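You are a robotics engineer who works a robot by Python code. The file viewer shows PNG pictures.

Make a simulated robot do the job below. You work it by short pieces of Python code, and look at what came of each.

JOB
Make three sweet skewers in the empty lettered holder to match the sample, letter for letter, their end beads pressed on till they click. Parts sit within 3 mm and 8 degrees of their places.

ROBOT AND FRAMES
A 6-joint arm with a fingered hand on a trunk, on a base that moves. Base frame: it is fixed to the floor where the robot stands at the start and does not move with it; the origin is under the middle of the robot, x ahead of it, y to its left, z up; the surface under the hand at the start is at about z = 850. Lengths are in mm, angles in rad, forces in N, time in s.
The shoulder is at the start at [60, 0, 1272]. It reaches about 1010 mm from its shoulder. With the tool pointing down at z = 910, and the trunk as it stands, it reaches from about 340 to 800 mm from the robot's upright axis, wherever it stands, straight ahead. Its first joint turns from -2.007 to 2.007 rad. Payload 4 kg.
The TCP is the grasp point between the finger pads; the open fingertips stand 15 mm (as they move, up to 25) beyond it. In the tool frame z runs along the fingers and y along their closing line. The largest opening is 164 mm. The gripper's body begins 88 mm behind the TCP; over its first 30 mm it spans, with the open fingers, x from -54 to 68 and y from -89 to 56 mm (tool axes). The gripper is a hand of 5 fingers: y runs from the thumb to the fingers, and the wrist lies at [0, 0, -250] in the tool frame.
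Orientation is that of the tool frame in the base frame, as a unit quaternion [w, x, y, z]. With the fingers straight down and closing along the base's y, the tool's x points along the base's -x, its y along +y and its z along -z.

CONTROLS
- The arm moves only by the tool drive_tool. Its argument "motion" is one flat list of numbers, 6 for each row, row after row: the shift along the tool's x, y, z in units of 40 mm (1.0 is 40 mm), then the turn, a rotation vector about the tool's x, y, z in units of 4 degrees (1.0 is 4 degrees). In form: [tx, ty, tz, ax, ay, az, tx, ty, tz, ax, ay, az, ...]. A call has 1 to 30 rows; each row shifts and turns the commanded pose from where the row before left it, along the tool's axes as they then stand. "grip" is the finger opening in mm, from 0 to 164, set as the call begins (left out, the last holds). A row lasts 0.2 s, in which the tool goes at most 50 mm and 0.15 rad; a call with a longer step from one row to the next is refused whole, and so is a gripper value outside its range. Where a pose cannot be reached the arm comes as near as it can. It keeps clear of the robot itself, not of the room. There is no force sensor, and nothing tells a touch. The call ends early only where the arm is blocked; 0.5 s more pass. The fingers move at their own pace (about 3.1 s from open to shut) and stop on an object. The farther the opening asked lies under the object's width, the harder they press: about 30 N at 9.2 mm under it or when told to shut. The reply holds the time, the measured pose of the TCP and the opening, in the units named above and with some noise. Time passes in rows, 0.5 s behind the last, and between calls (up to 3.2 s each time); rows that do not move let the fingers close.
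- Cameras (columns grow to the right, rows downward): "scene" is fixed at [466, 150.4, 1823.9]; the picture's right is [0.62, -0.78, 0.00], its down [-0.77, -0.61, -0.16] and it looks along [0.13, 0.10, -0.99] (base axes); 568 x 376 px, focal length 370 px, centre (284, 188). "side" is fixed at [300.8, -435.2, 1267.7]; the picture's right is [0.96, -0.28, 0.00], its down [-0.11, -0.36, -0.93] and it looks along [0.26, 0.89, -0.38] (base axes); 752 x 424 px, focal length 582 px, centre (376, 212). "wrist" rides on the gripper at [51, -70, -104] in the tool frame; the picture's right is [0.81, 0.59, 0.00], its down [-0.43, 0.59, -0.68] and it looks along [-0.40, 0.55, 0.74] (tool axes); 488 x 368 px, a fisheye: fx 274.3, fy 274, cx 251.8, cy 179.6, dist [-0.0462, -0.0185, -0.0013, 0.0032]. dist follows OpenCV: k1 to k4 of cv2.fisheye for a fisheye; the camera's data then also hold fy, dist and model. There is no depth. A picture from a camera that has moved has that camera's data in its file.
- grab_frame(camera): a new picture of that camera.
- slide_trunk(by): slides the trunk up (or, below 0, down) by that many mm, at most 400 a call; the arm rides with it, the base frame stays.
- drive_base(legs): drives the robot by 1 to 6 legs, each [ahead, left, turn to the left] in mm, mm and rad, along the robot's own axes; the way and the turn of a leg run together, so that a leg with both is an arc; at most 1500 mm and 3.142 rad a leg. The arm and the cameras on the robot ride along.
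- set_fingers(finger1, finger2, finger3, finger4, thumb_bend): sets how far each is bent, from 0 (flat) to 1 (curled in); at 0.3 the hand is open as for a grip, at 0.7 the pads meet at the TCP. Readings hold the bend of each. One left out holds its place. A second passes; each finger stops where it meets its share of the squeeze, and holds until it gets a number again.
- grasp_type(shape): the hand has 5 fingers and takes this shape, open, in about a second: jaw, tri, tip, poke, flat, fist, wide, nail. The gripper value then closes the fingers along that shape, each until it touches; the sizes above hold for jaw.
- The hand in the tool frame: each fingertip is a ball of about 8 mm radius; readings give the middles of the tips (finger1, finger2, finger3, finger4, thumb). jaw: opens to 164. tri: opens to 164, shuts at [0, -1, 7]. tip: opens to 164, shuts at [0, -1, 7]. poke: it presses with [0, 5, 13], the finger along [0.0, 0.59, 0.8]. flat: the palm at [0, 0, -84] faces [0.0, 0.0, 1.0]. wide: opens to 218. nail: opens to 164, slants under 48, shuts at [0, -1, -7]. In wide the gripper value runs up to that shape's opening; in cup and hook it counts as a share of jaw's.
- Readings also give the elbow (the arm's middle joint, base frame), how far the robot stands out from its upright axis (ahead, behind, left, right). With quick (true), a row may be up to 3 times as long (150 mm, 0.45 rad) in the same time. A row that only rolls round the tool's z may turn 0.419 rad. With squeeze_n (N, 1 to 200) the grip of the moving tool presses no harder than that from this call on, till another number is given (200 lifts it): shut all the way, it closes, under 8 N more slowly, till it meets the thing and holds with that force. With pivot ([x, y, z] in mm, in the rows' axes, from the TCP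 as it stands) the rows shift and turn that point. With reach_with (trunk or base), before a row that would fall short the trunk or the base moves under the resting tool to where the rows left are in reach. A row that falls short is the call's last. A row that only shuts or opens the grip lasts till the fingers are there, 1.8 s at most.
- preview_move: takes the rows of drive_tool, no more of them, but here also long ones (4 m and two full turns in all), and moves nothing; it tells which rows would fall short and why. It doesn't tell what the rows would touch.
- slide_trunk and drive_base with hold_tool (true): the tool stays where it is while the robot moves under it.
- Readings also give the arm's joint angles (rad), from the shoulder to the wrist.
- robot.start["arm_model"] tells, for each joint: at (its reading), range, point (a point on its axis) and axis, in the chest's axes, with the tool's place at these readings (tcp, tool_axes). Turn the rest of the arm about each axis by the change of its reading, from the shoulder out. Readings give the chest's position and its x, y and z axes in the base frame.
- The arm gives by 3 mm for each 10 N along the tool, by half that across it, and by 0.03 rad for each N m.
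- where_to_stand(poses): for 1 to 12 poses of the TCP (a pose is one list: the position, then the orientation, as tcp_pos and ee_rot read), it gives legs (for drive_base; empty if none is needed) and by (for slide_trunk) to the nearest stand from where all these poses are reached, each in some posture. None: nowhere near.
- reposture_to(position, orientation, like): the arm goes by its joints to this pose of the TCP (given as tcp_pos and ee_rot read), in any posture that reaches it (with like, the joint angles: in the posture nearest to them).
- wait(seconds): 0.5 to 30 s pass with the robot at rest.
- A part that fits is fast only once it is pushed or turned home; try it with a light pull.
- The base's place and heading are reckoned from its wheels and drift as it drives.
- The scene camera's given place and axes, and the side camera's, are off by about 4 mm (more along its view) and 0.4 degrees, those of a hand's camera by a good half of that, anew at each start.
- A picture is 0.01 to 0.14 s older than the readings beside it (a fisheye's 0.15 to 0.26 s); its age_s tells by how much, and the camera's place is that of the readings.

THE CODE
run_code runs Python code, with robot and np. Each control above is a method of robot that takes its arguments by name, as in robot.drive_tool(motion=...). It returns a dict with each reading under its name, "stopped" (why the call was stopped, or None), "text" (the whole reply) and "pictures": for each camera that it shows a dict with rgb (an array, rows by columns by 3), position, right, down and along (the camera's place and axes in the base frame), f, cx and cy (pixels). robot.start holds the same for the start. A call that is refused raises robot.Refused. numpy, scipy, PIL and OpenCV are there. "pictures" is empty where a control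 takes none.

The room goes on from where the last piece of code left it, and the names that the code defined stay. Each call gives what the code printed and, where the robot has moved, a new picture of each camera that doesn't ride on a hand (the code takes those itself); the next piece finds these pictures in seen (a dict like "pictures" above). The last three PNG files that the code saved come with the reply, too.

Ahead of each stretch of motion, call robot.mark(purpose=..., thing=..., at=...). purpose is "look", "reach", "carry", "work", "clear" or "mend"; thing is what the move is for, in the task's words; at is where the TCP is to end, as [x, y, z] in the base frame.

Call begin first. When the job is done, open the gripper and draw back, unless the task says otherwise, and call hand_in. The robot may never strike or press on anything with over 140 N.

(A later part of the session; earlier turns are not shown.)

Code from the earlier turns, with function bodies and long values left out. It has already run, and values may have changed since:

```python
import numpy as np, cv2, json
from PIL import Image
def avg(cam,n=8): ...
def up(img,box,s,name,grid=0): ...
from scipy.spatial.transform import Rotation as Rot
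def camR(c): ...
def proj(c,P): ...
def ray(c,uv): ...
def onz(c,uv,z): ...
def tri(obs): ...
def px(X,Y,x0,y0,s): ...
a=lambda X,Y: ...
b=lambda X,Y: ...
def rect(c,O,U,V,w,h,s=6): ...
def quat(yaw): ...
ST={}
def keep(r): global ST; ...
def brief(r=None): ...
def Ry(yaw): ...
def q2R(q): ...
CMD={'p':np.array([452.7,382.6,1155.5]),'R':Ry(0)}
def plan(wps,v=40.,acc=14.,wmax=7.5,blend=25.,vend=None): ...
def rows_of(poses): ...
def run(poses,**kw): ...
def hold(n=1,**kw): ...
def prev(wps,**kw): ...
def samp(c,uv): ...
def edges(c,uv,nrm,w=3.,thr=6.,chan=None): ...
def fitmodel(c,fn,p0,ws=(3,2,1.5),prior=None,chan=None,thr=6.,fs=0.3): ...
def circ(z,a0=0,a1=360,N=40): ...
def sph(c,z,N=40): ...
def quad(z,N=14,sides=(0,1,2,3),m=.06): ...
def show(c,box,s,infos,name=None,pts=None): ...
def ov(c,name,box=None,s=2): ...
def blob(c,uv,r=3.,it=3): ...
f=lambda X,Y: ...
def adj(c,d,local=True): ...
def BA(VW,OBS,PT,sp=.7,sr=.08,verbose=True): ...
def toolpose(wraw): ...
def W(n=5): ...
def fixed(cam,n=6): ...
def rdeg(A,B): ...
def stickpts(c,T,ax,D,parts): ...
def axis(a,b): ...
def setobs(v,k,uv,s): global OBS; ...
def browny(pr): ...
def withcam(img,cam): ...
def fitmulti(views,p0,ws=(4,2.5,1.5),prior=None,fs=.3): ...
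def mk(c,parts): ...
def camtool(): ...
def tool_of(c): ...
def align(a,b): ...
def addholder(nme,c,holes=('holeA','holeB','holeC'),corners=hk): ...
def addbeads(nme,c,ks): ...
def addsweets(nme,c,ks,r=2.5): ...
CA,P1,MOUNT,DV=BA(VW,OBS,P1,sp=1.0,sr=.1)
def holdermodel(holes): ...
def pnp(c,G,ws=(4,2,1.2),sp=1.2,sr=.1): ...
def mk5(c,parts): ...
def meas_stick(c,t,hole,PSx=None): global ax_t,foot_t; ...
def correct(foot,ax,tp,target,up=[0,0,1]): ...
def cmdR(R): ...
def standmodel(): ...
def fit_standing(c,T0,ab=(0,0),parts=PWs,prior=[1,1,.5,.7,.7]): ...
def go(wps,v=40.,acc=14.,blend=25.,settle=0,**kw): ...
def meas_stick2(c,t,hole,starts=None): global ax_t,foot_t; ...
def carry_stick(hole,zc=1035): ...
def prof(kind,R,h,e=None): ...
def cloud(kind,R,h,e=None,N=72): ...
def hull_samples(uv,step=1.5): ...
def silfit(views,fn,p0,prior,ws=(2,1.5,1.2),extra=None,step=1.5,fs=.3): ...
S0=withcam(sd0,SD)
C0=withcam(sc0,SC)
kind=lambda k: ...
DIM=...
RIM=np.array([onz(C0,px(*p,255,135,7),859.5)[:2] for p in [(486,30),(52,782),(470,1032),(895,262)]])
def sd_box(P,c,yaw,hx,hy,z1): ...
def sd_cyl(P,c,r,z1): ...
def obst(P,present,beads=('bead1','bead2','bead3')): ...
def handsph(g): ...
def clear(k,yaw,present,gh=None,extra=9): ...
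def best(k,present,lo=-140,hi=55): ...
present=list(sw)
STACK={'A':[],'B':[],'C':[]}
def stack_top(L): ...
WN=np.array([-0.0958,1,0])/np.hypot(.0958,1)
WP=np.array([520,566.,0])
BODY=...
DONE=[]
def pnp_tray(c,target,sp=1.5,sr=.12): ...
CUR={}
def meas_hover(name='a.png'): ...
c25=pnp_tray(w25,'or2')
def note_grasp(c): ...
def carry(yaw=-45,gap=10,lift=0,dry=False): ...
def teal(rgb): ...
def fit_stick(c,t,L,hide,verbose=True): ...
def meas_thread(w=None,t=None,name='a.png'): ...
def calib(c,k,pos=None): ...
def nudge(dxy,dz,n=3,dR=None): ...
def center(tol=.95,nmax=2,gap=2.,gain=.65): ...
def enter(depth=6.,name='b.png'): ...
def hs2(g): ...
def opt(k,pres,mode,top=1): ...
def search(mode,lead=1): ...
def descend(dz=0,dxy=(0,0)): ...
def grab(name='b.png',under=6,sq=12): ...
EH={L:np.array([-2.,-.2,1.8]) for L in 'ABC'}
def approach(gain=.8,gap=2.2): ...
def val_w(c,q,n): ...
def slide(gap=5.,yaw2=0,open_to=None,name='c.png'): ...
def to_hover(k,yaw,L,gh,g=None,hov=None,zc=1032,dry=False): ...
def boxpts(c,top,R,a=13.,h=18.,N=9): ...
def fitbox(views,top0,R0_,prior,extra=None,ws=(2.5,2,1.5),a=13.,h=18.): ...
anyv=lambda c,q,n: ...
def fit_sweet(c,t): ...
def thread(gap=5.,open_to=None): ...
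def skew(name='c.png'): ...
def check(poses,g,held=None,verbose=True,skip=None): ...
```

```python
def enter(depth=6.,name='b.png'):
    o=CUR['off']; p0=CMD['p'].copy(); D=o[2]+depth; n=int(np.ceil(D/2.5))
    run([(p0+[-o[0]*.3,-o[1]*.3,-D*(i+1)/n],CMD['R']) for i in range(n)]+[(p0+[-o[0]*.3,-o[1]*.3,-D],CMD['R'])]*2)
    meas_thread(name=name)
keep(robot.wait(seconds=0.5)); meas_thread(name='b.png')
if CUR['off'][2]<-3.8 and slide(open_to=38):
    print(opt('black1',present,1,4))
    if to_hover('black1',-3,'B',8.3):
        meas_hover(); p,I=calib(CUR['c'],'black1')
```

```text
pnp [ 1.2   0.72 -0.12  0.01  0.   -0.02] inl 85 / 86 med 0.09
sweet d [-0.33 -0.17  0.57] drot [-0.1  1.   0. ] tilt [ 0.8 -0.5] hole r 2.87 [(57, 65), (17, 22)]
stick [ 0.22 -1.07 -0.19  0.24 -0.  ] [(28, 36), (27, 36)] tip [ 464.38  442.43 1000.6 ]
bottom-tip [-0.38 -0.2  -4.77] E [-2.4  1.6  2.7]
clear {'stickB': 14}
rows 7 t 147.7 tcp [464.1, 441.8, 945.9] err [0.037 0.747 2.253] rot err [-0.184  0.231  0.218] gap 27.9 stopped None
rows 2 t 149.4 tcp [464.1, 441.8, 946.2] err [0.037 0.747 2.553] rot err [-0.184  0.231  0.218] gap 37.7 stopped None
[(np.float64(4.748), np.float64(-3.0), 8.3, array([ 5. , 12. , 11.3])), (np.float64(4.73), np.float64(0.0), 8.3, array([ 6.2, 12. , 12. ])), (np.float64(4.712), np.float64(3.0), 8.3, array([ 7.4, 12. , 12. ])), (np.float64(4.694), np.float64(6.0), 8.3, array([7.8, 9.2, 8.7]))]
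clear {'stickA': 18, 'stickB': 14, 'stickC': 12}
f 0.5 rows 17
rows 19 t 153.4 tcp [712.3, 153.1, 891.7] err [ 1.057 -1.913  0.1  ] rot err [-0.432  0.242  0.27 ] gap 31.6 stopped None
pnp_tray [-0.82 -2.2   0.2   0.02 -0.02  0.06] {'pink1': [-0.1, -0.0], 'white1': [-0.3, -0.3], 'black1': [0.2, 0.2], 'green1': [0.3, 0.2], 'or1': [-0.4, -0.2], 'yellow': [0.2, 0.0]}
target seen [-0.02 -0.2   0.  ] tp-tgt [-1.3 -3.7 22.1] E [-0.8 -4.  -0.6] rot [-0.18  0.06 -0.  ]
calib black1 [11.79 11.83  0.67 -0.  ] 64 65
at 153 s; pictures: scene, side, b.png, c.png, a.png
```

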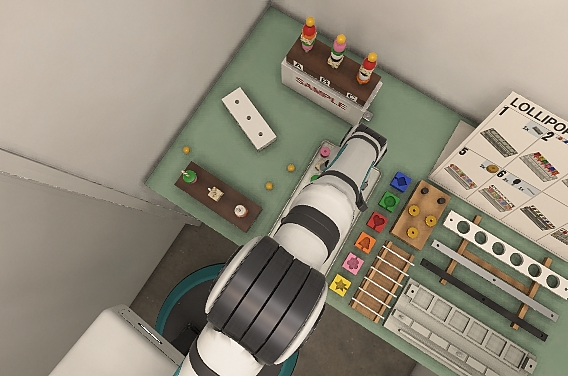

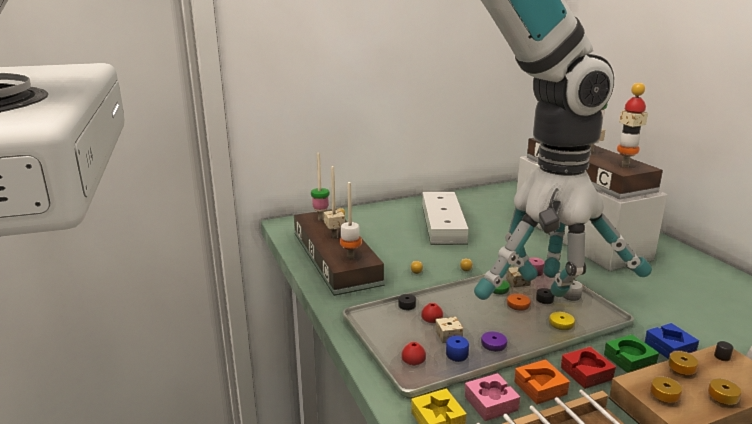

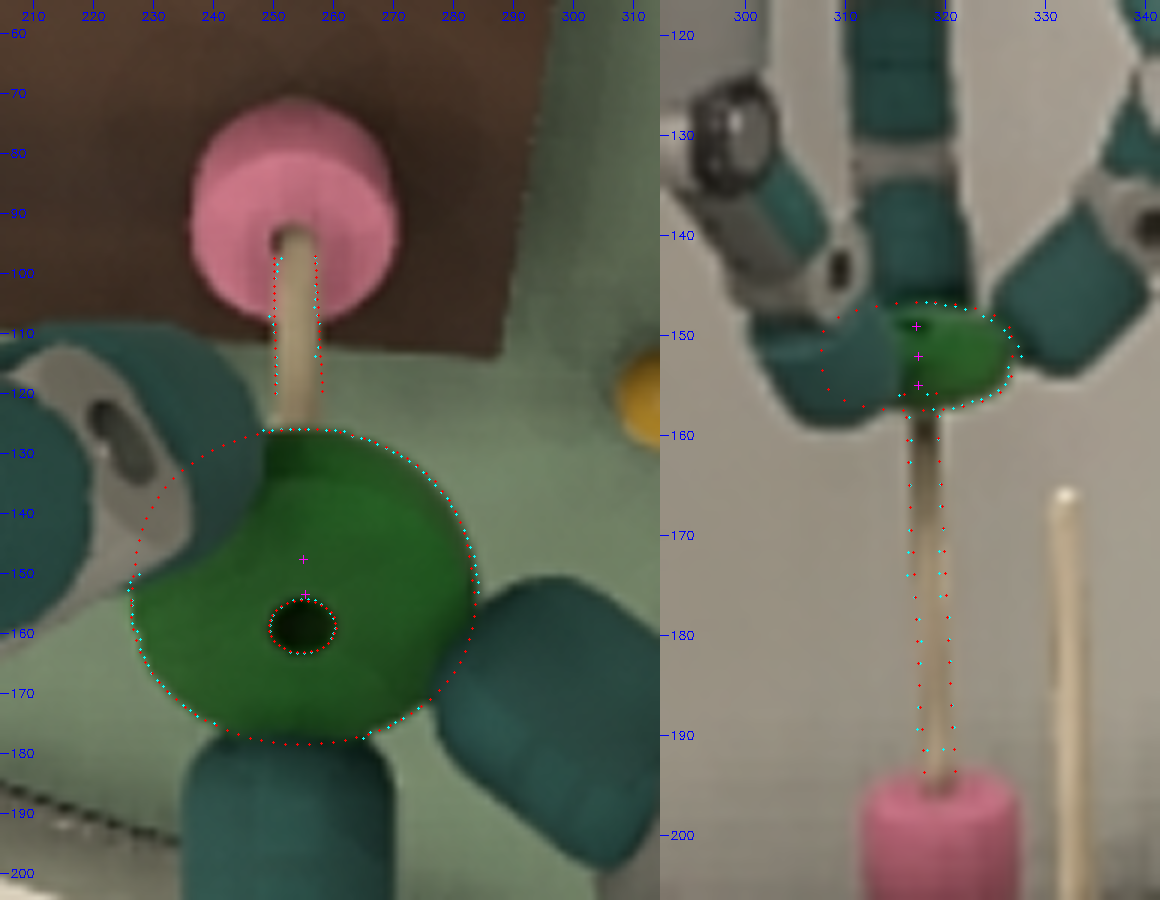

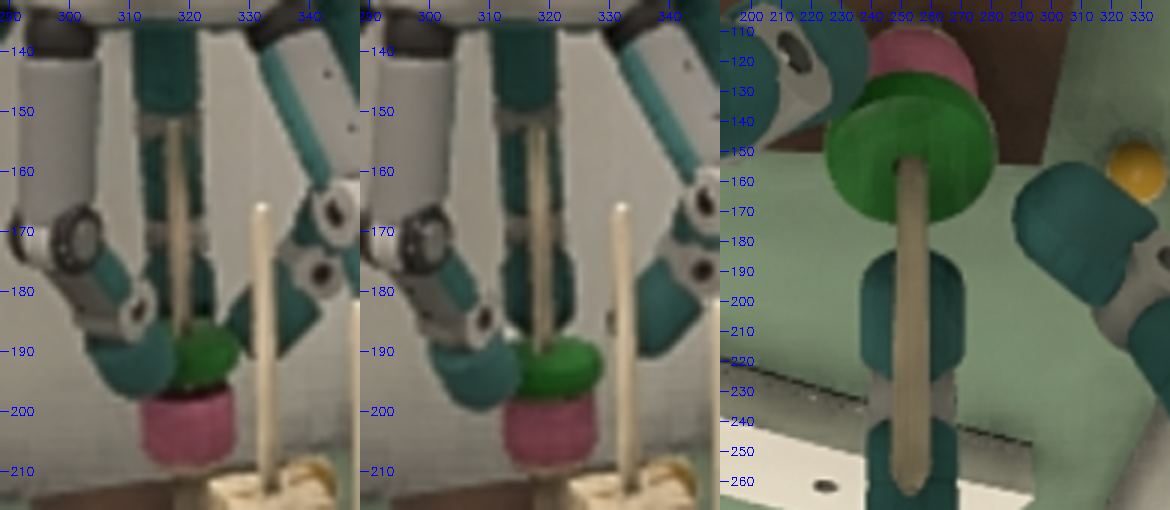

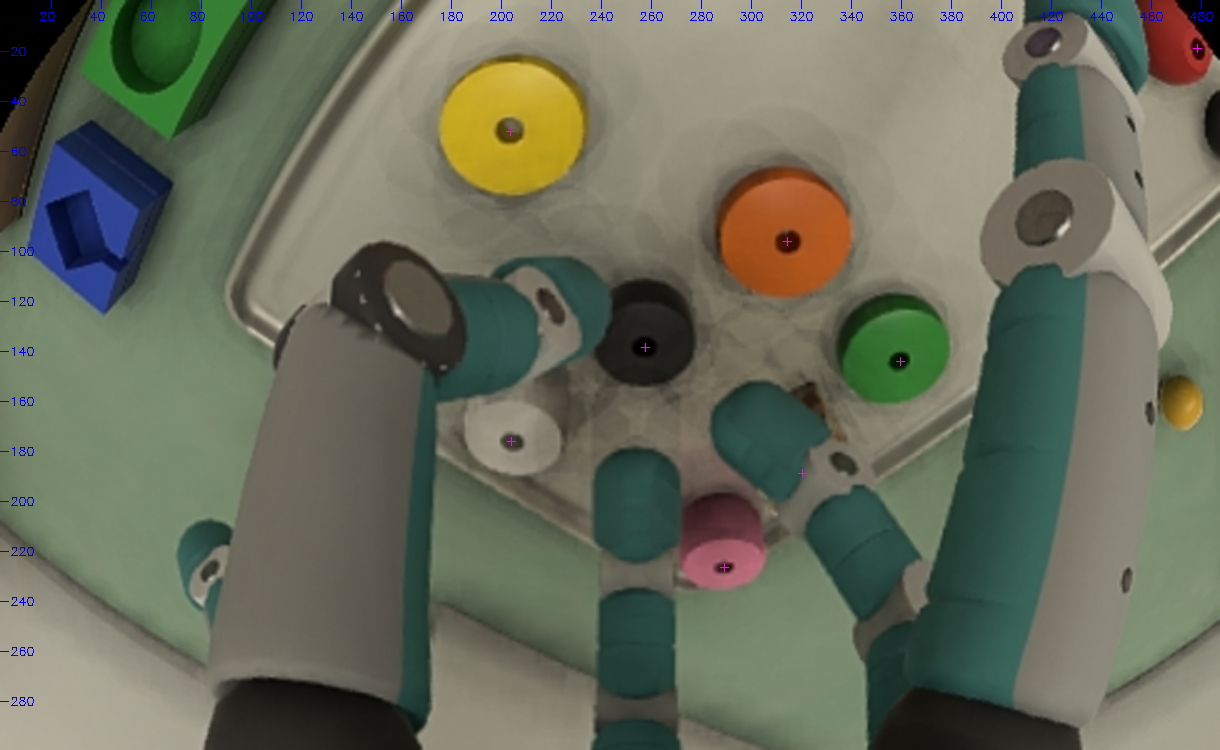

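```python
DIM['black']=(11.75,11.9,.7)
descend(dz=-.2); grab()
if ST['finger_gap']>19 and CUR['top_t'][2]<6.6 and carry(gap=8,lift=34): meas_thread(name='c.png')
```

```text
rows 4 t 154.6 tcp [712.1, 155.2, 871.4] err [ 0.709 -0.763  2.102] rot err [-0.398 -0.048  0.268] gap 31.6 stopped None
rows 3 t 156.3 tcp [711.9, 155.2, 871.3] err [ 0.509 -0.763  2.002] rot err [-0.398 -0.048  0.268] gap 21.6 stopped None
[[98.3, -32.3, 1.0], [11.3, 15.1, 6.3], [-9.9, 13.2, 6.7], [-96.9, -31.1, 2.2], [-1.0, -16.5, 5.8]]
pnp_tray [-0.29 -1.77  0.41  0.01 -0.01  0.12] {'pink1': [-0.2, 0.1], 'white1': [0.3, -0.1], 'black1': [-0.1, -2.1], 'green1': [0.0, 0.7]}
in hand [-1.88  3.77  4.36]
ball centre over tray 9.3 moved [0.8 1.1 0. ]
clear {'stickB': 22, 'stickC': 15}
f 0.5 rows 16
rows 18 t 160.1 tcp [472.2, 366.0, 1023.7] err [ 0.473 -0.039  0.817] rot err [-0.273  0.246  0.072] gap 21.5 stopped None
pnp [-0.02  0.4   0.73  0.01  0.    0.02] inl 92 / 93 med 0.09
sweet d [-1.41 -0.31  1.9 ] drot [-0.1  0.1 -0. ] tilt [0.2 0.1] hole r 2.85 [(47, 49), (14, 19)]
stick [-0.1   0.17  0.2  -0.08 -0.  ] [(23, 36), (31, 36)] tip [ 471.38  368.03 1000.6 ]
bottom-tip [ 2.27 -0.56  8.89] E [-0.6  0.5  1. ]
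at 160 s; pictures: scene, side, b.png, c.png
```

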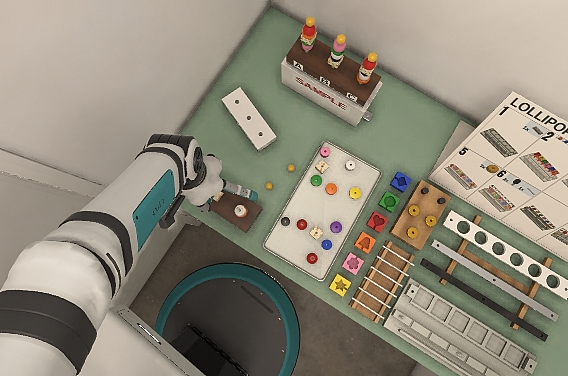

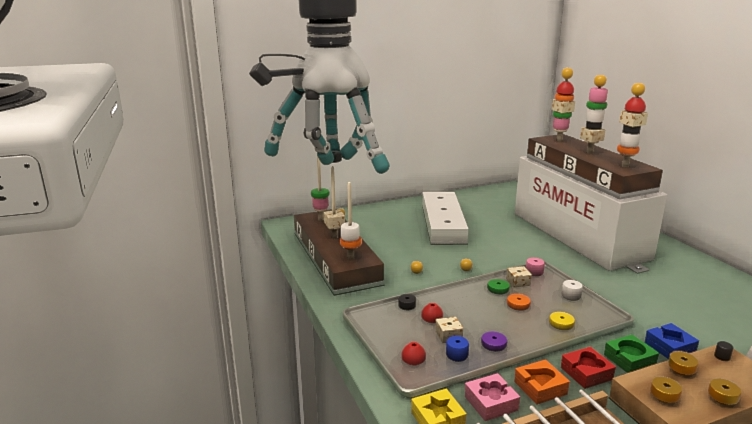

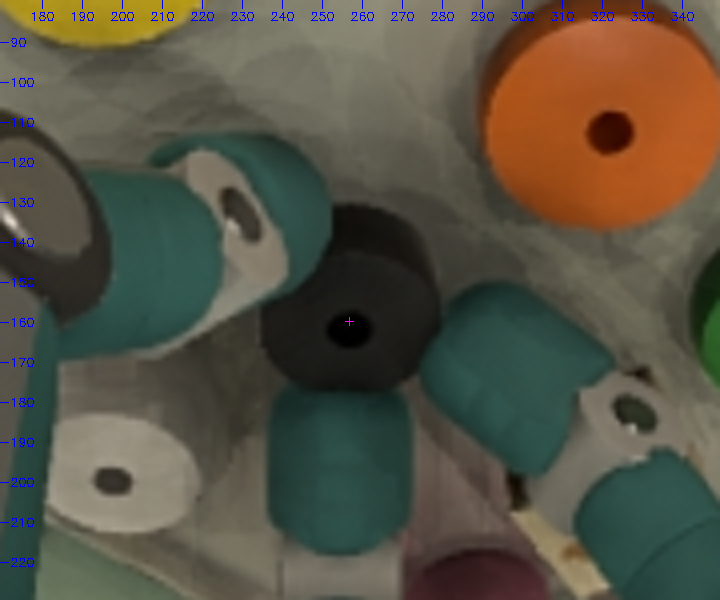

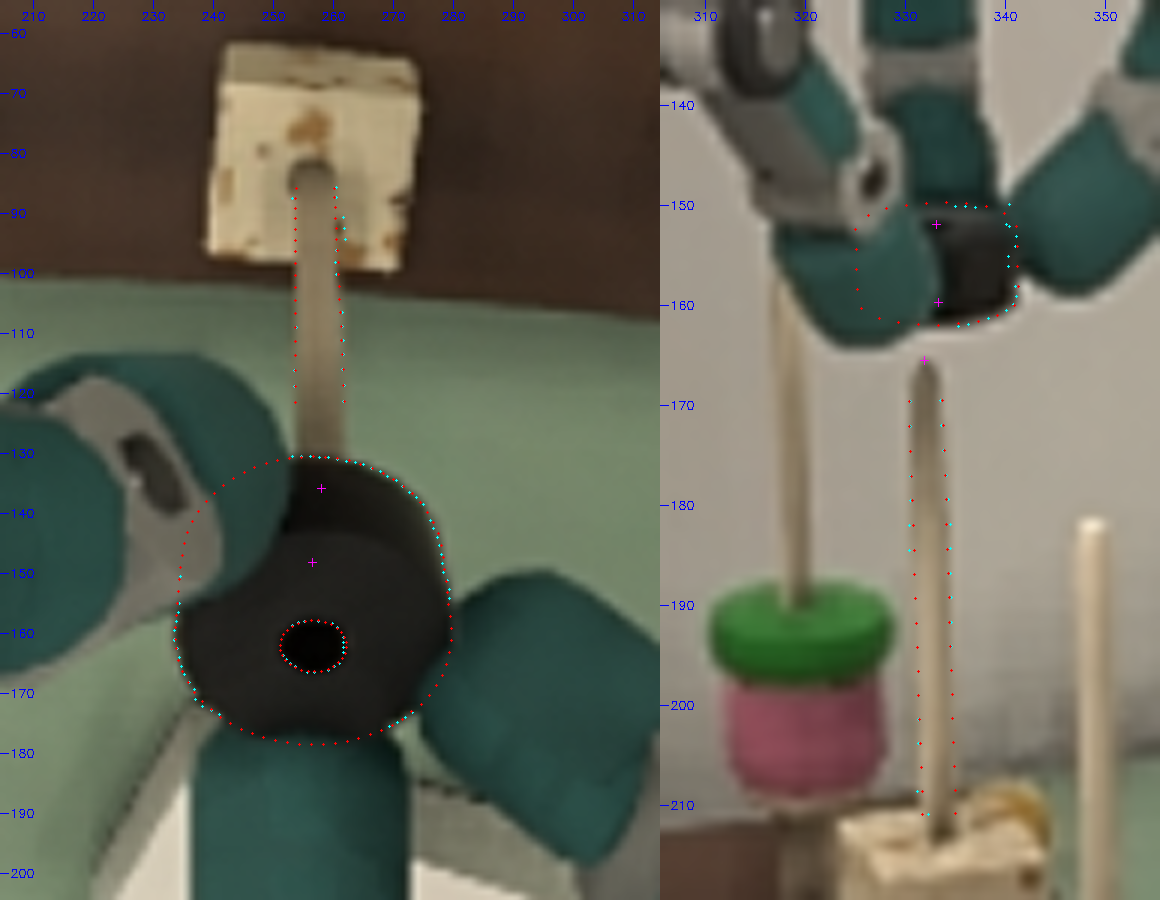

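```python
if thread(open_to=34):
    print(opt('white1',present,1,4))
    if to_hover('white1',12,'B',12.5): meas_hover()
```

```text
rows 4 t 161.0 tcp [470.7, 365.9, 1016.3] err [ 0.9   -0.615  0.107] rot err [-0.273  0.246  0.072] gap 21.5 stopped None
pnp [ 0.69  0.72 -1.86  0.01  0.03  0.  ] inl 92 / 92 med 0.09
sweet d [ 0.56  0.07 -0.72] drot [ 0.4  0.3 -0. ] tilt [ 0.5 -0.4] hole r 2.84 [(47, 49), (17, 19)]
stick [-0.   -0.33  0.05  0.01 -0.  ] [(22, 36), (27, 36)] tip [ 471.17  367.71 1000.6 ]
bottom-tip [-0.44  0.72  2.35] E [-2.1  0.8  1.8]
rows 6 t 162.4 tcp [469.2, 366.3, 1007.4] err [-0.732  0.    -0.442] rot err [-0.273  0.246  0.072] gap 21.5 stopped None
pnp [ 0.03  0.15 -0.81  0.03  0.02 -0.05] inl 89 / 89 med 0.08
sweet d [-0.45 -0.06  0.62] drot [ 0. -0.  0.] tilt [ 0.4 -0.3] hole r 2.78 [(48, 49), (14, 19)]
stick [-0.37  0.01 -0.01  0.01 -0.  ] [(23, 36), (26, 36)] tip [ 470.7   368.05 1000.6 ]
bottom-tip [-0.12  0.77 -6.03] E [-2.   1.4  1.2]
lost -0.03 slip -0.62
turn 0
clear {'stickA': 20, 'stickC': 9}
rows 7 t 164.2 tcp [469.3, 366.3, 943.8] err [-0.948  0.747  1.136] rot err [-0.139  0.035  0.221] gap 21.5 stopped None
rows 2 t 165.9 tcp [469.3, 366.4, 944.0] err [-0.948  0.847  1.336] rot err [-0.139  0.035  0.221] gap 33.7 stopped None
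[(np.float64(4.658), np.float64(12.0), 12, array([ 4.5, 12. , 12. ])), (np.float64(4.64), np.float64(15.0), 12, array([ 5.5, 12. ,  9.6])), (np.float64(4.622), np.float64(18.0), 12, array([ 6.6, 12. ,  7.1])), (np.float64(4.604), np.float64(21.0), 12, array([ 7.7, 12. ,  5.1]))]
clear {'stickA': 20, 'stickB': 19, 'stickC': 9}
f 0.35 rows 17
rows 19 t 169.8 tcp [750.0, 150.8, 891.9] err [-0.286 -0.965  0.3  ] rot err [-0.176  0.123 -0.044] gap 33.7 stopped None
pnp_tray [-1.86 -2.66 -0.49 -0.02 -0.02  0.02] {'pink1': [-0.2, 0.2], 'nou1': [0.4, 0.2], 'white1': [-0.1, -0.6], 'or1': [-0.2, -0.2], 'yellow': [0.1, 0.2]}
target seen [0.14 0.39 0.  ] tp-tgt [-1.58 -3.46 18.44] E [-1.1 -3.8 -0.1] rot [-0.17 -0.15 -0.29]
at 170 s; pictures: scene, side, b.png, c.png, a.png
```

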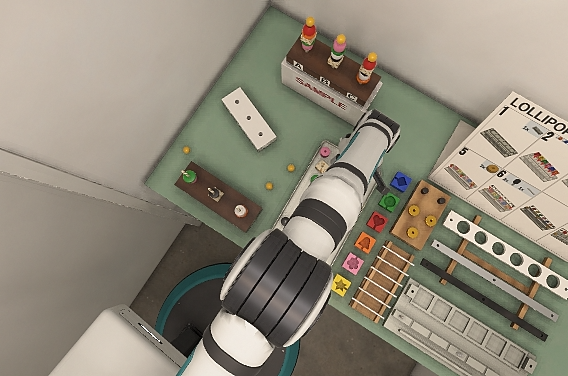

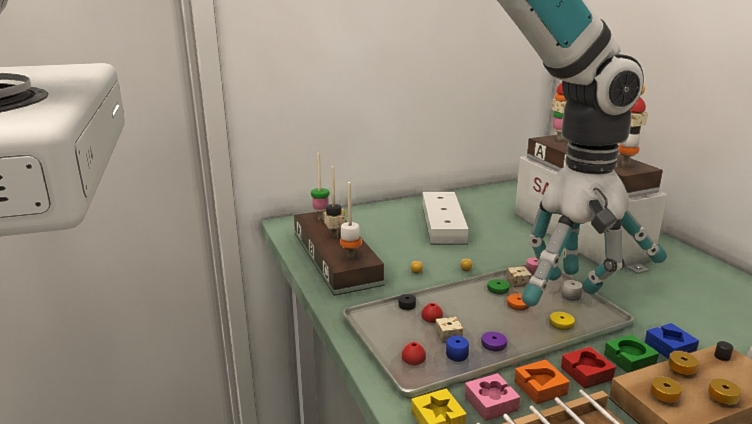

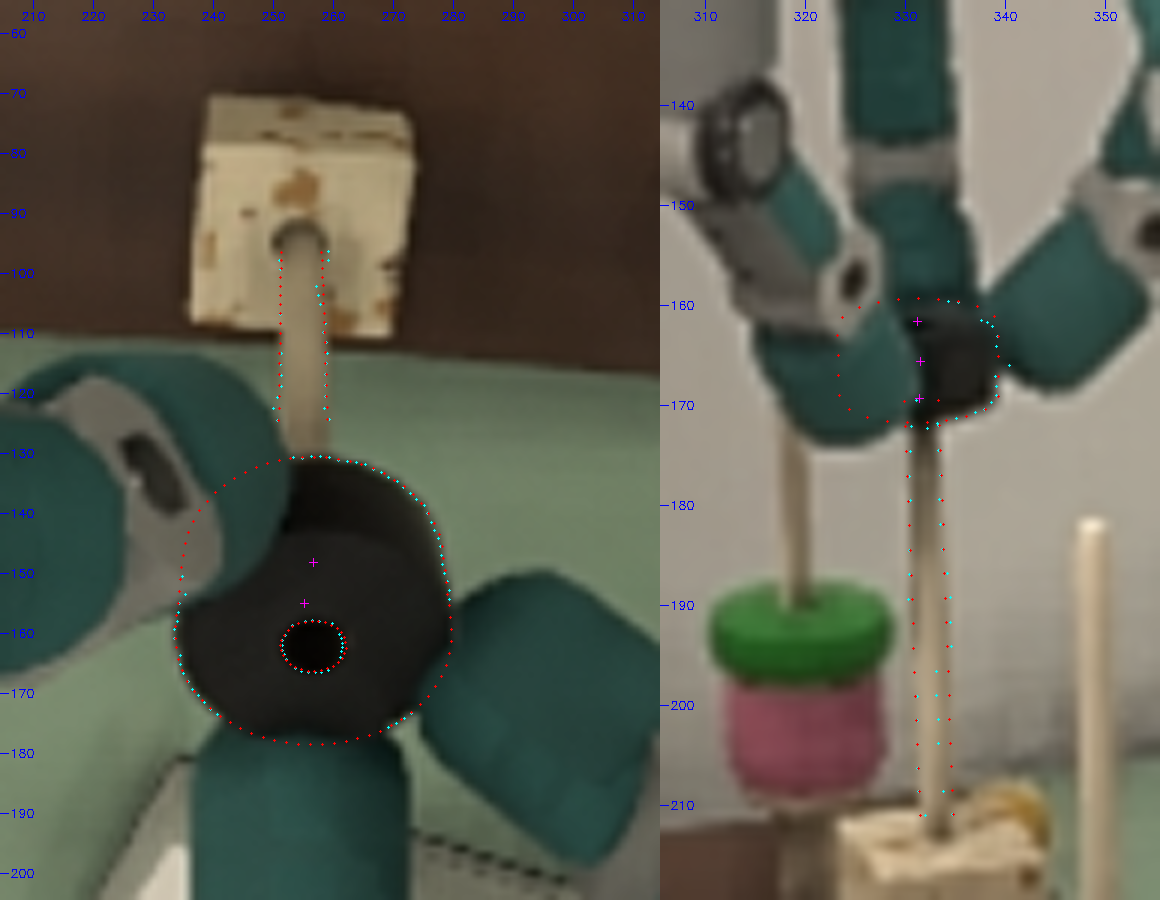

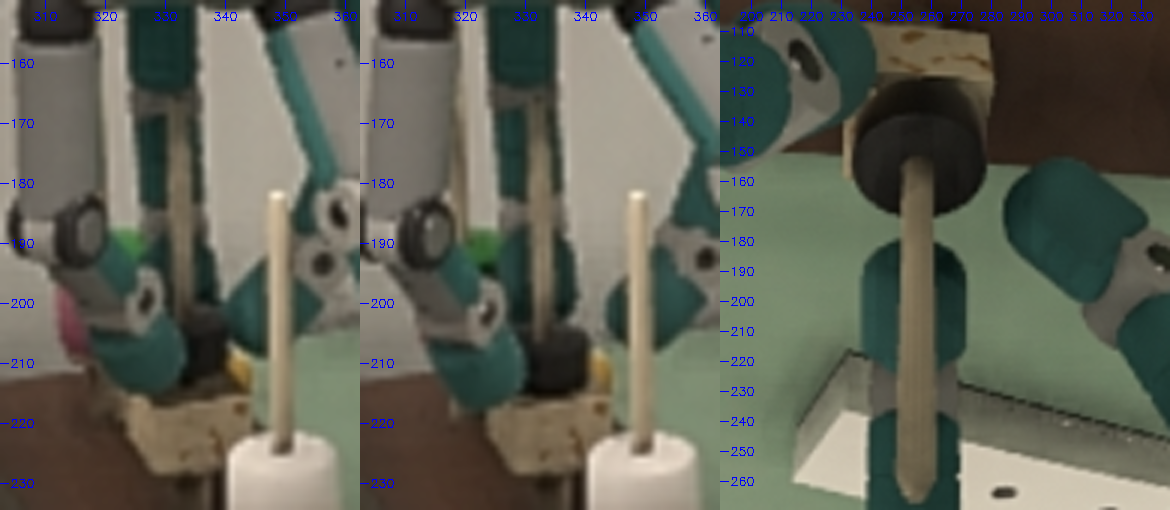

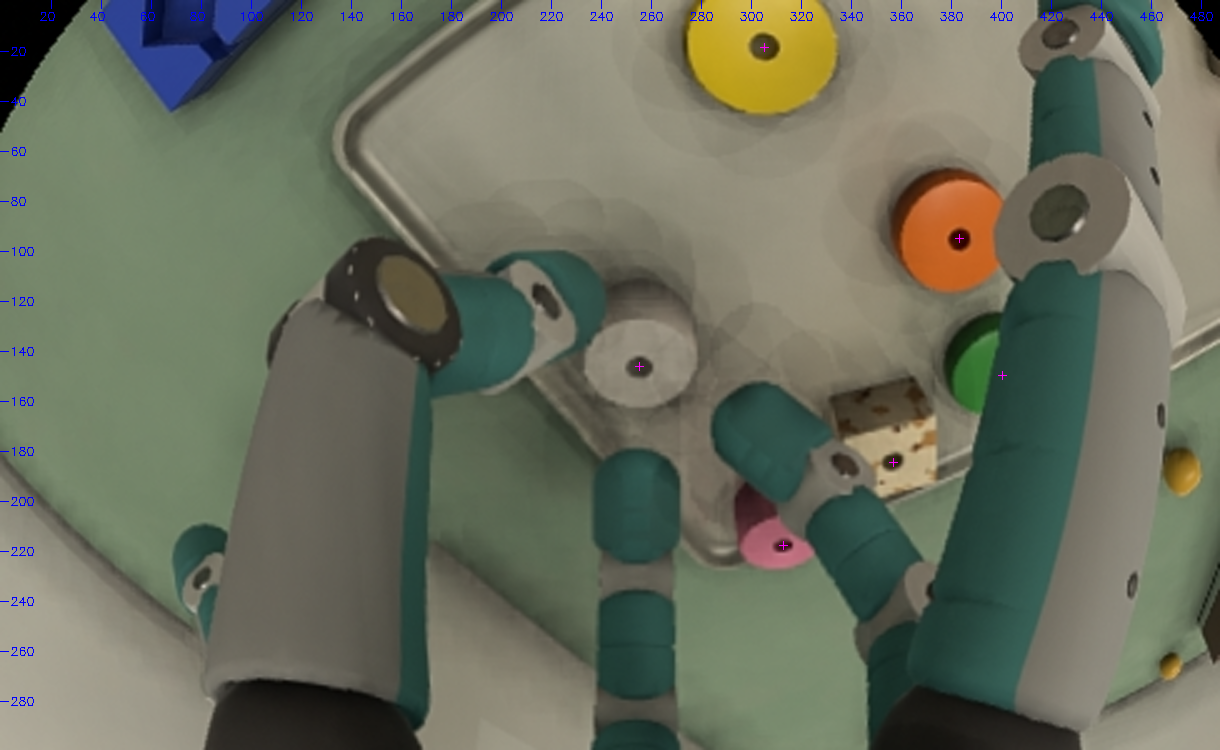

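```python
EH['B']=np.array([-2.,.8,1.6])
descend(); grab()
if ST['finger_gap']>20 and CUR['top_t'][2]<6.6 and carry(gap=8,lift=34): meas_thread(name='c.png')
```

```text
rows 4 t 171.0 tcp [750.0, 151.0, 874.6] err [-1.567 -1.861  1.438] rot err [-0.573 -0.057  0.133] gap 33.7 stopped None
rows 3 t 172.7 tcp [750.0, 150.9, 874.9] err [-1.567 -1.961  1.738] rot err [-0.573 -0.057  0.133] gap 22.4 stopped None
[[98.6, -33.0, 0.0], [11.2, 16.1, 6.2], [-10.1, 15.0, 6.0], [-98.1, -32.2, 1.5], [0.3, -18.4, 6.9]]
pnp_tray [-1.32 -2.81  0.98 -0.    0.    0.04] {'pink1': [-0.2, 0.0], 'nou1': [0.3, 0.4], 'white1': [0.0, -1.7], 'yellow': [-0.1, 0.2]}
in hand [-1.13  2.86 -0.1 ]
ball centre over tray 12.6 moved [0.4 1.  0. ]
clear {'stickB': 21, 'stickC': 9}
f 0.65 rows 17
rows 19 t 177.0 tcp [470.4, 366.6, 1027.9] err [0.519 0.57  0.89 ] rot err [-0.177  0.448  0.222] gap 21.7 stopped None
pnp [ 0.41  0.25 -0.34  0.02  0.02  0.02] inl 93 / 94 med 0.09
sweet d [-0.07 -0.42  0.51] drot [1.6 0.1 0. ] tilt [ 0.3 -1.7] hole r 2.93 [(45, 52), (26, 28)]
stick [ 0.1  -0.12 -0.07 -0.33  0.  ] [(23, 36), (35, 36)] tip [ 471.04  367.23 1000.6 ]
bottom-tip [0.16 1.2  8.  ] E [-1.3  1.   1.1]
at 177 s; pictures: scene, side, b.png, c.png
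```

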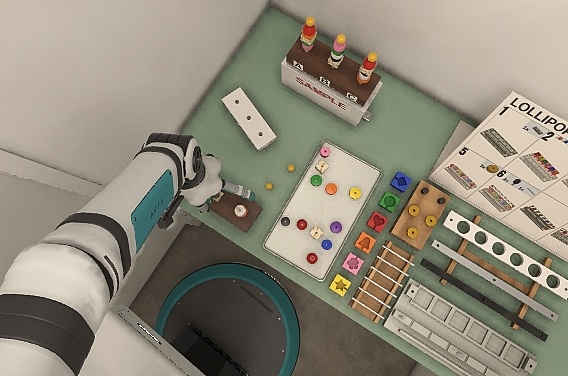

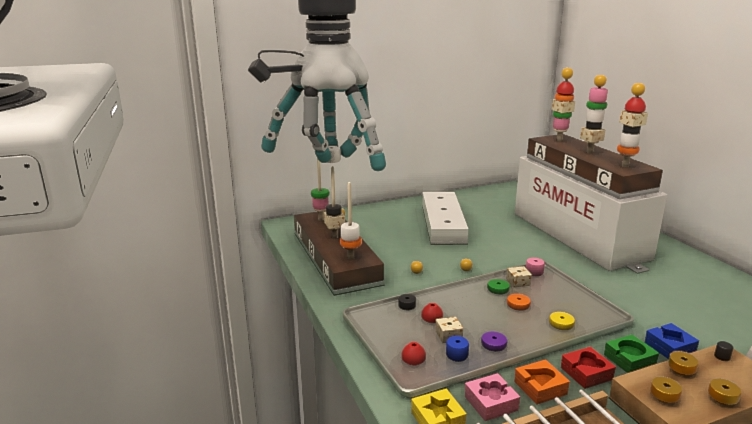

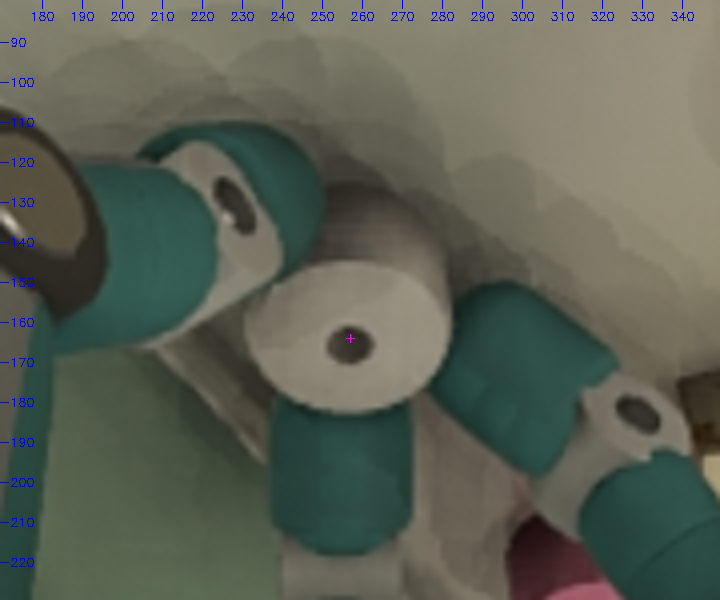

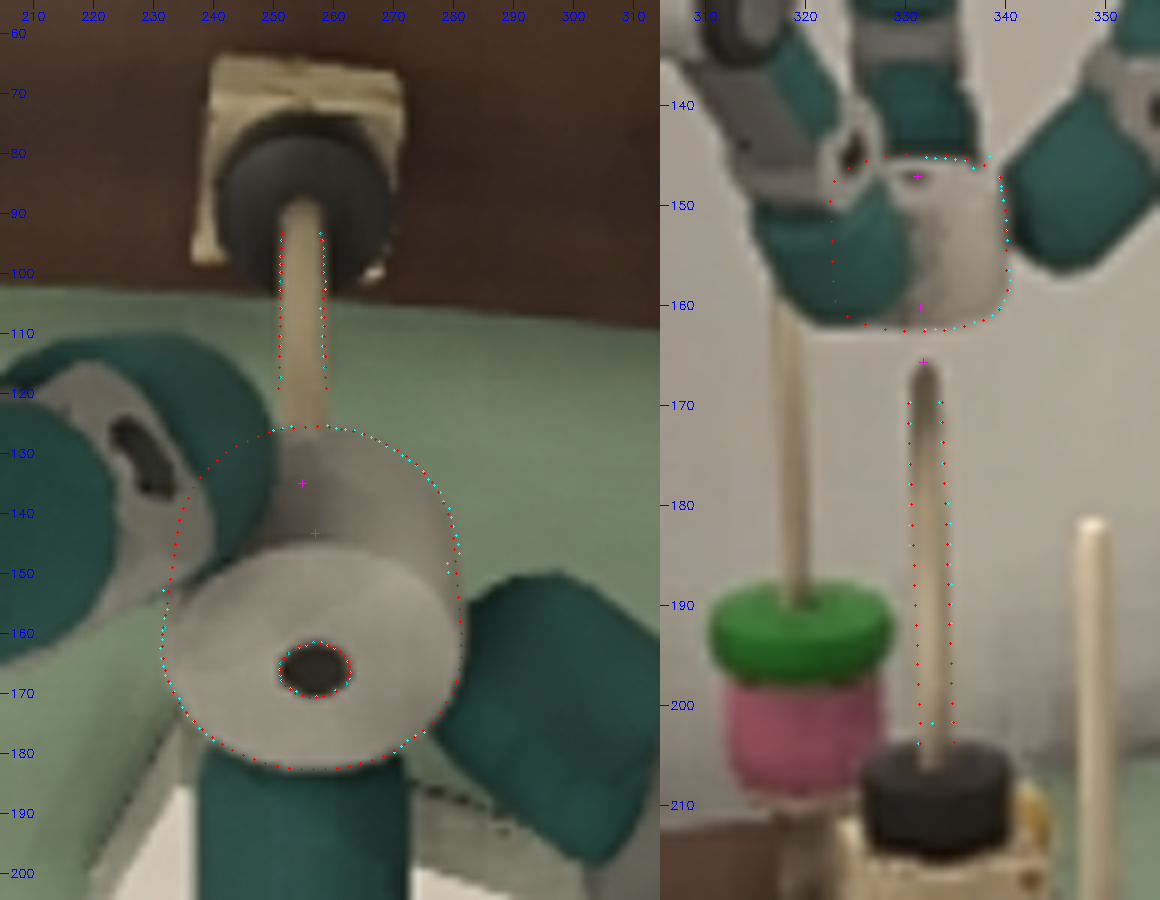

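```python
thread(open_to=34)
A_,B_=RIM[1],RIM[0]; e_=(B_-A_)/np.linalg.norm(B_-A_); n_=np.array([-e_[1],e_[0]]); O_=P1['black2'][:2]
print('black centre to RIM line',(A_-O_)@n_,np.degrees(np.arctan2(n_[1],n_[0])))
ims=[]
for cc,s0,s1 in [(c25,30,70),(S0,35,90),(C0,30,90),(CA['w0'],10,50),(CA['w8'],15,50)]:
    dd,zz=np.meshgrid(np.arange(0,32,.1),np.arange(866,846,-.1)); acc=0
    for s in np.linspace(s0,s1,15):
        Pw=np.concatenate([O_+s*e_+dd[...,None]*n_,zz[...,None]],-1); acc=acc+samp(cc,proj(cc,Pw))
    im=np.clip((acc/15-40)*1.7,0,255).astype(np.uint8).copy()
    for d_ in range(0,32,5): cv2.line(im,(d_*10,0),(d_*10,6),(255,0,0),1); cv2.putText(im,str(d_),(d_*10,18),0,.35,(255,0,0))
    for z_ in (850,853.6,860): cv2.line(im,(0,int((866-z_)*10)),(320,int((866-z_)*10)),(0,0,255),1)
    ims.append(im)
Image.fromarray(cv2.resize(np.vstack([np.hstack(ims[:2]),np.hstack(ims[2:4]),np.hstack([ims[4],ims[4]*0])]),None,fx=1.8,fy=1.8)).save('a.png')
```

```text
rows 4 t 177.9 tcp [471.0, 364.8, 1021.6] err [ 1.257 -0.209  0.387] rot err [-0.177  0.448  0.222] gap 21.3 stopped None
pnp [-1.    0.49 -1.32  0.02  0.   -0.04] inl 94 / 94 med 0.09
sweet d [ 0.77  0.17 -0.91] drot [-0.8  0.2  0. ] tilt [ 0.4 -0.9] hole r 2.93 [(38, 50), (19, 30)]
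stick [ 0.3  -0.24 -0.12 -0.06  0.  ] [(25, 36), (36, 36)] tip [ 471.14  367.66 1000.6 ]
bottom-tip [ 0.17 -0.84  3.29] E [-1.8  0.5  3.1]
rows 6 t 179.6 tcp [468.6, 367.4, 1014.8] err [-1.092  2.138  2.876] rot err [-0.177  0.448  0.222] gap 22.1 stopped None
pnp [-0.35 -0.2  -0.04  0.14  0.   -0.01] inl 90 / 90 med 0.09
sweet d [-0.73  0.14  0.85] drot [-1.5  0.1 -0. ] tilt [0.4 0.6] hole r 2.89 [(32, 50), (26, 28)]
stick [-0.12  0.25 -0.63 -0.32 -0.  ] [(27, 36), (36, 36)] tip [ 469.7   367.61 1000.59]
bottom-tip [ 0.04  0.6  -5.82] E [-2.6  2.   2.4]
lost 0.17 slip -0.85
turn 0
clear {'stickA': 21, 'stickC': 15}
rows 6 t 181.1 tcp [470.3, 365.0, 957.8] err [-0.231  0.171 -0.633] rot err [-0.235  0.473  0.329] gap 22.5 stopped None
rows 2 t 182.8 tcp [470.4, 365.0, 958.3] err [-0.131  0.171 -0.133] rot err [-0.235  0.473  0.329] gap 34.5 stopped None
black centre to RIM line 18.960540199802804 98.47368208896596
at 183 s; pictures: scene, side, b.png, c.png, a.png
```

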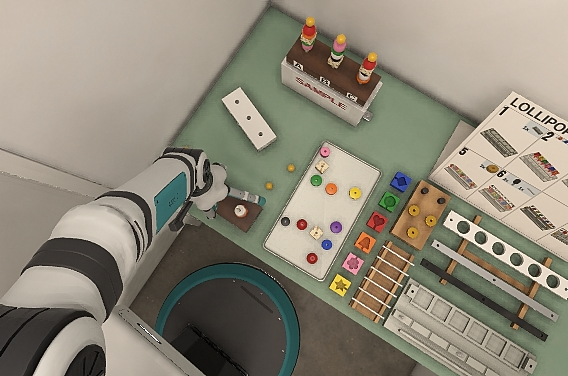

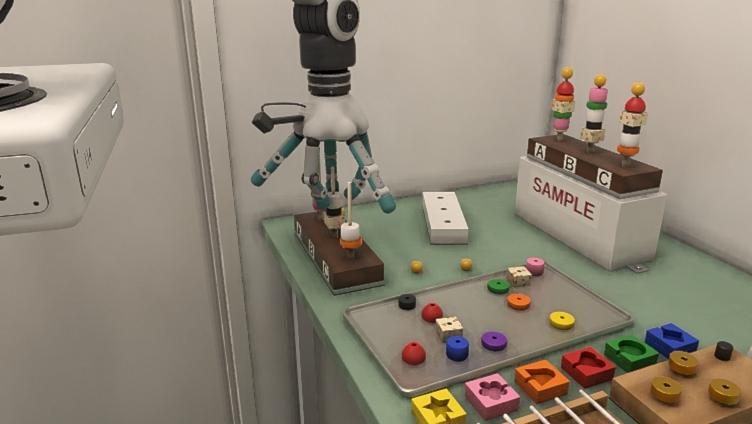

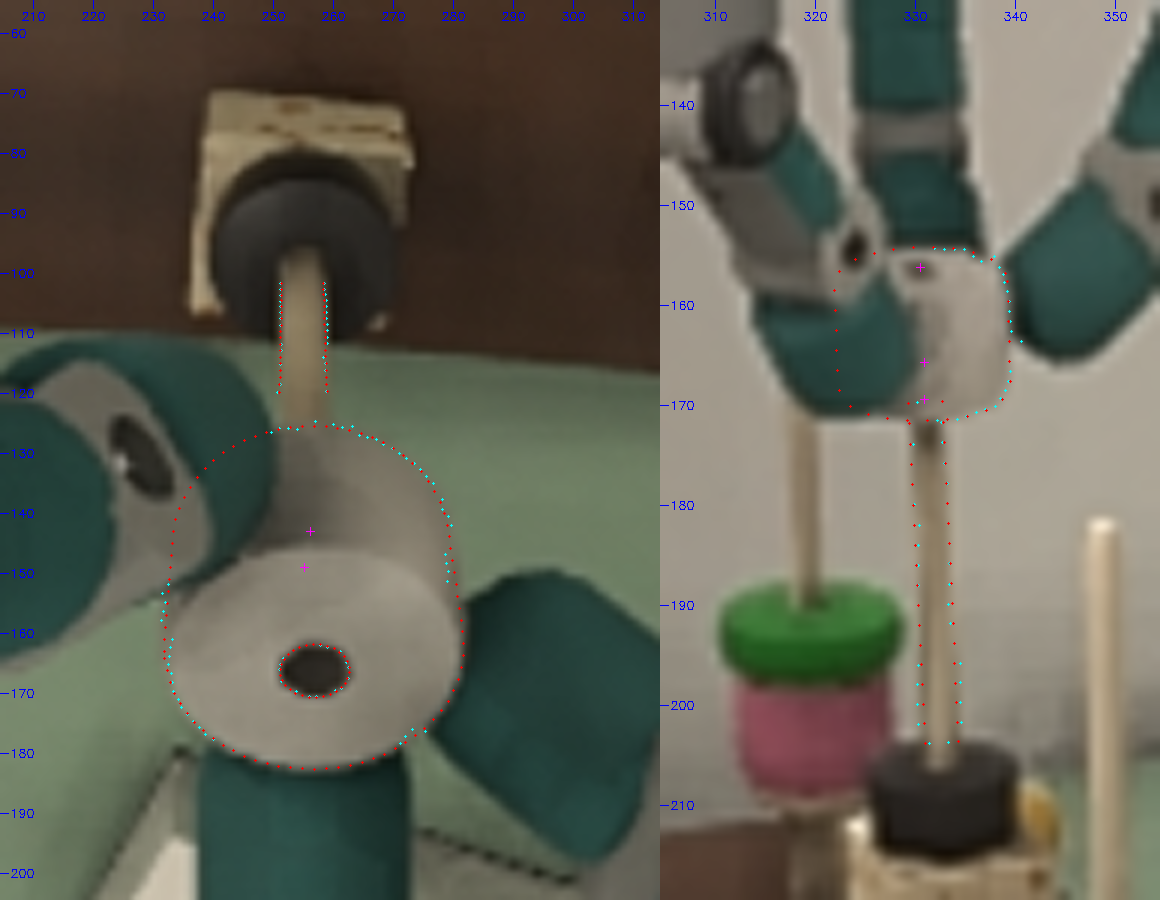

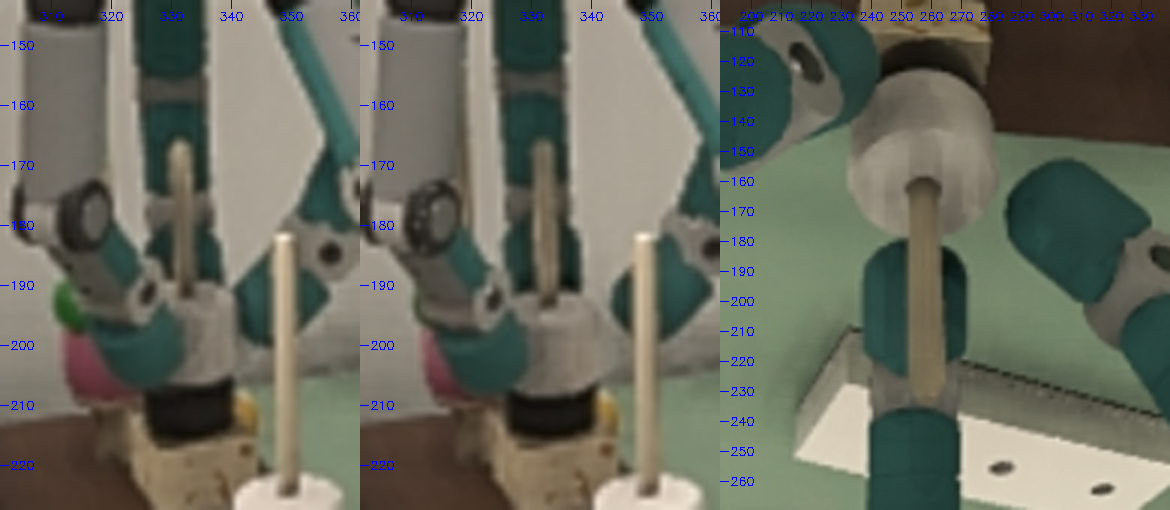

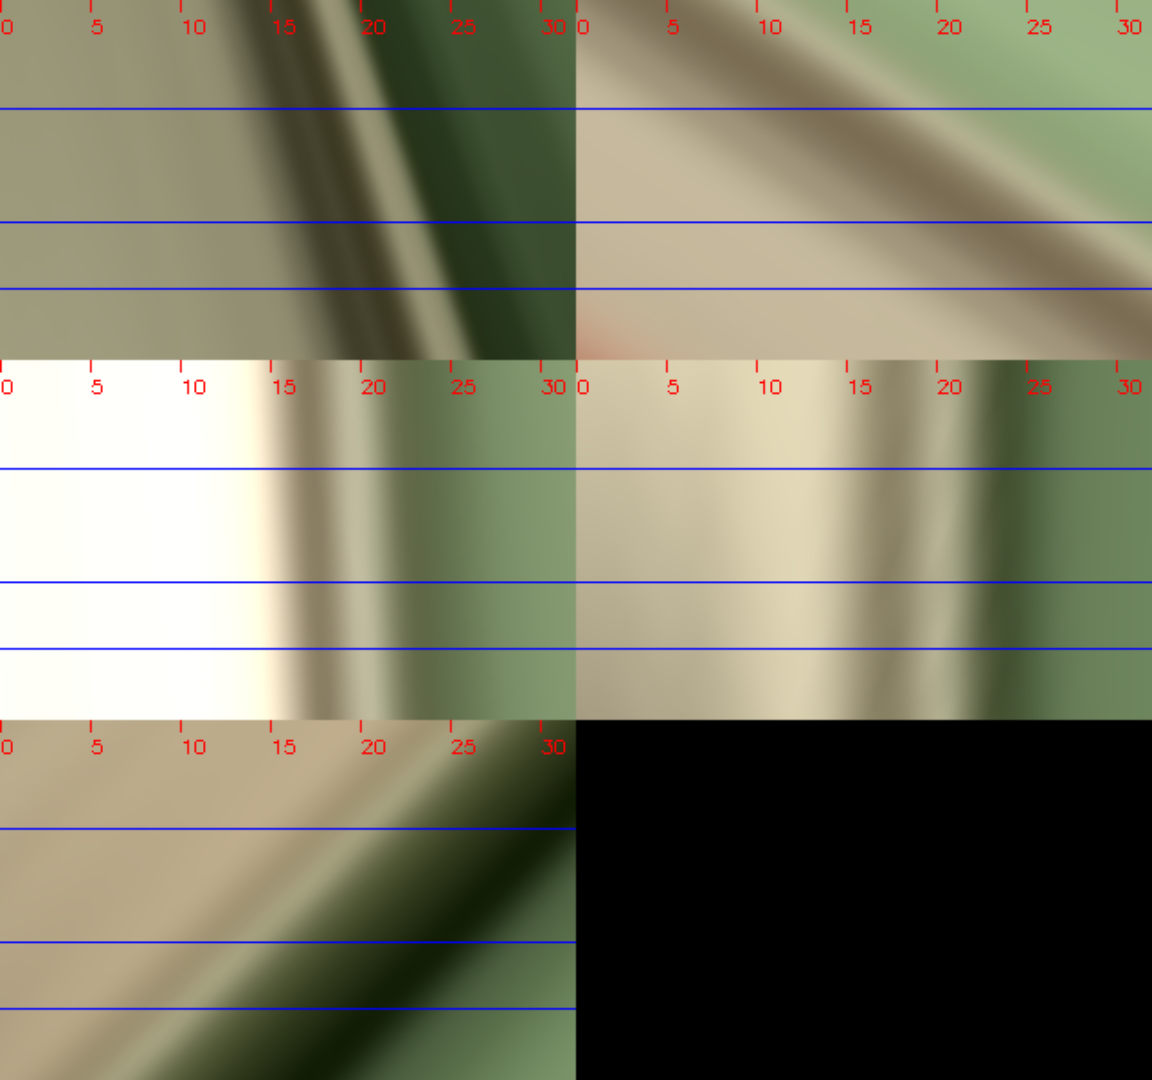

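```python
BODY[4]=[55,-75.5,-110,20]
if to_hover('black2',-27.5,'C',15.2,g=30,hov=10): meas_hover()
```

```text
clear {'stickA': 22, 'stickB': 19, 'stickC': 12, 'holder': 22}
f 0.5 rows 13
rows 15 t 186.0 tcp [528.4, 195.0, 887.0] err [-0.072  0.359  2.2  ] rot err [-0.366  0.155  0.094] gap 29.7 stopped None
pnp_tray [-0.41 -1.11  0.32  0.02  0.04 -0.02] {'nou1': [0.0, 0.3], 'green1': [0.1, -0.2], 'black2': [0.0, -0.0], 'purple': [-0.1, -0.1], 'blue': [0.4, -0.1], 'red2': [-0.3, 0.1]}
target seen [0.02 0.01 0.  ] tp-tgt [-2.77 -0.2  11.28] E [-2.3 -0.5  2.3] rot [ 0.04 -0.19 -0.18]
at 186 s; pictures: scene, side, a.png
```

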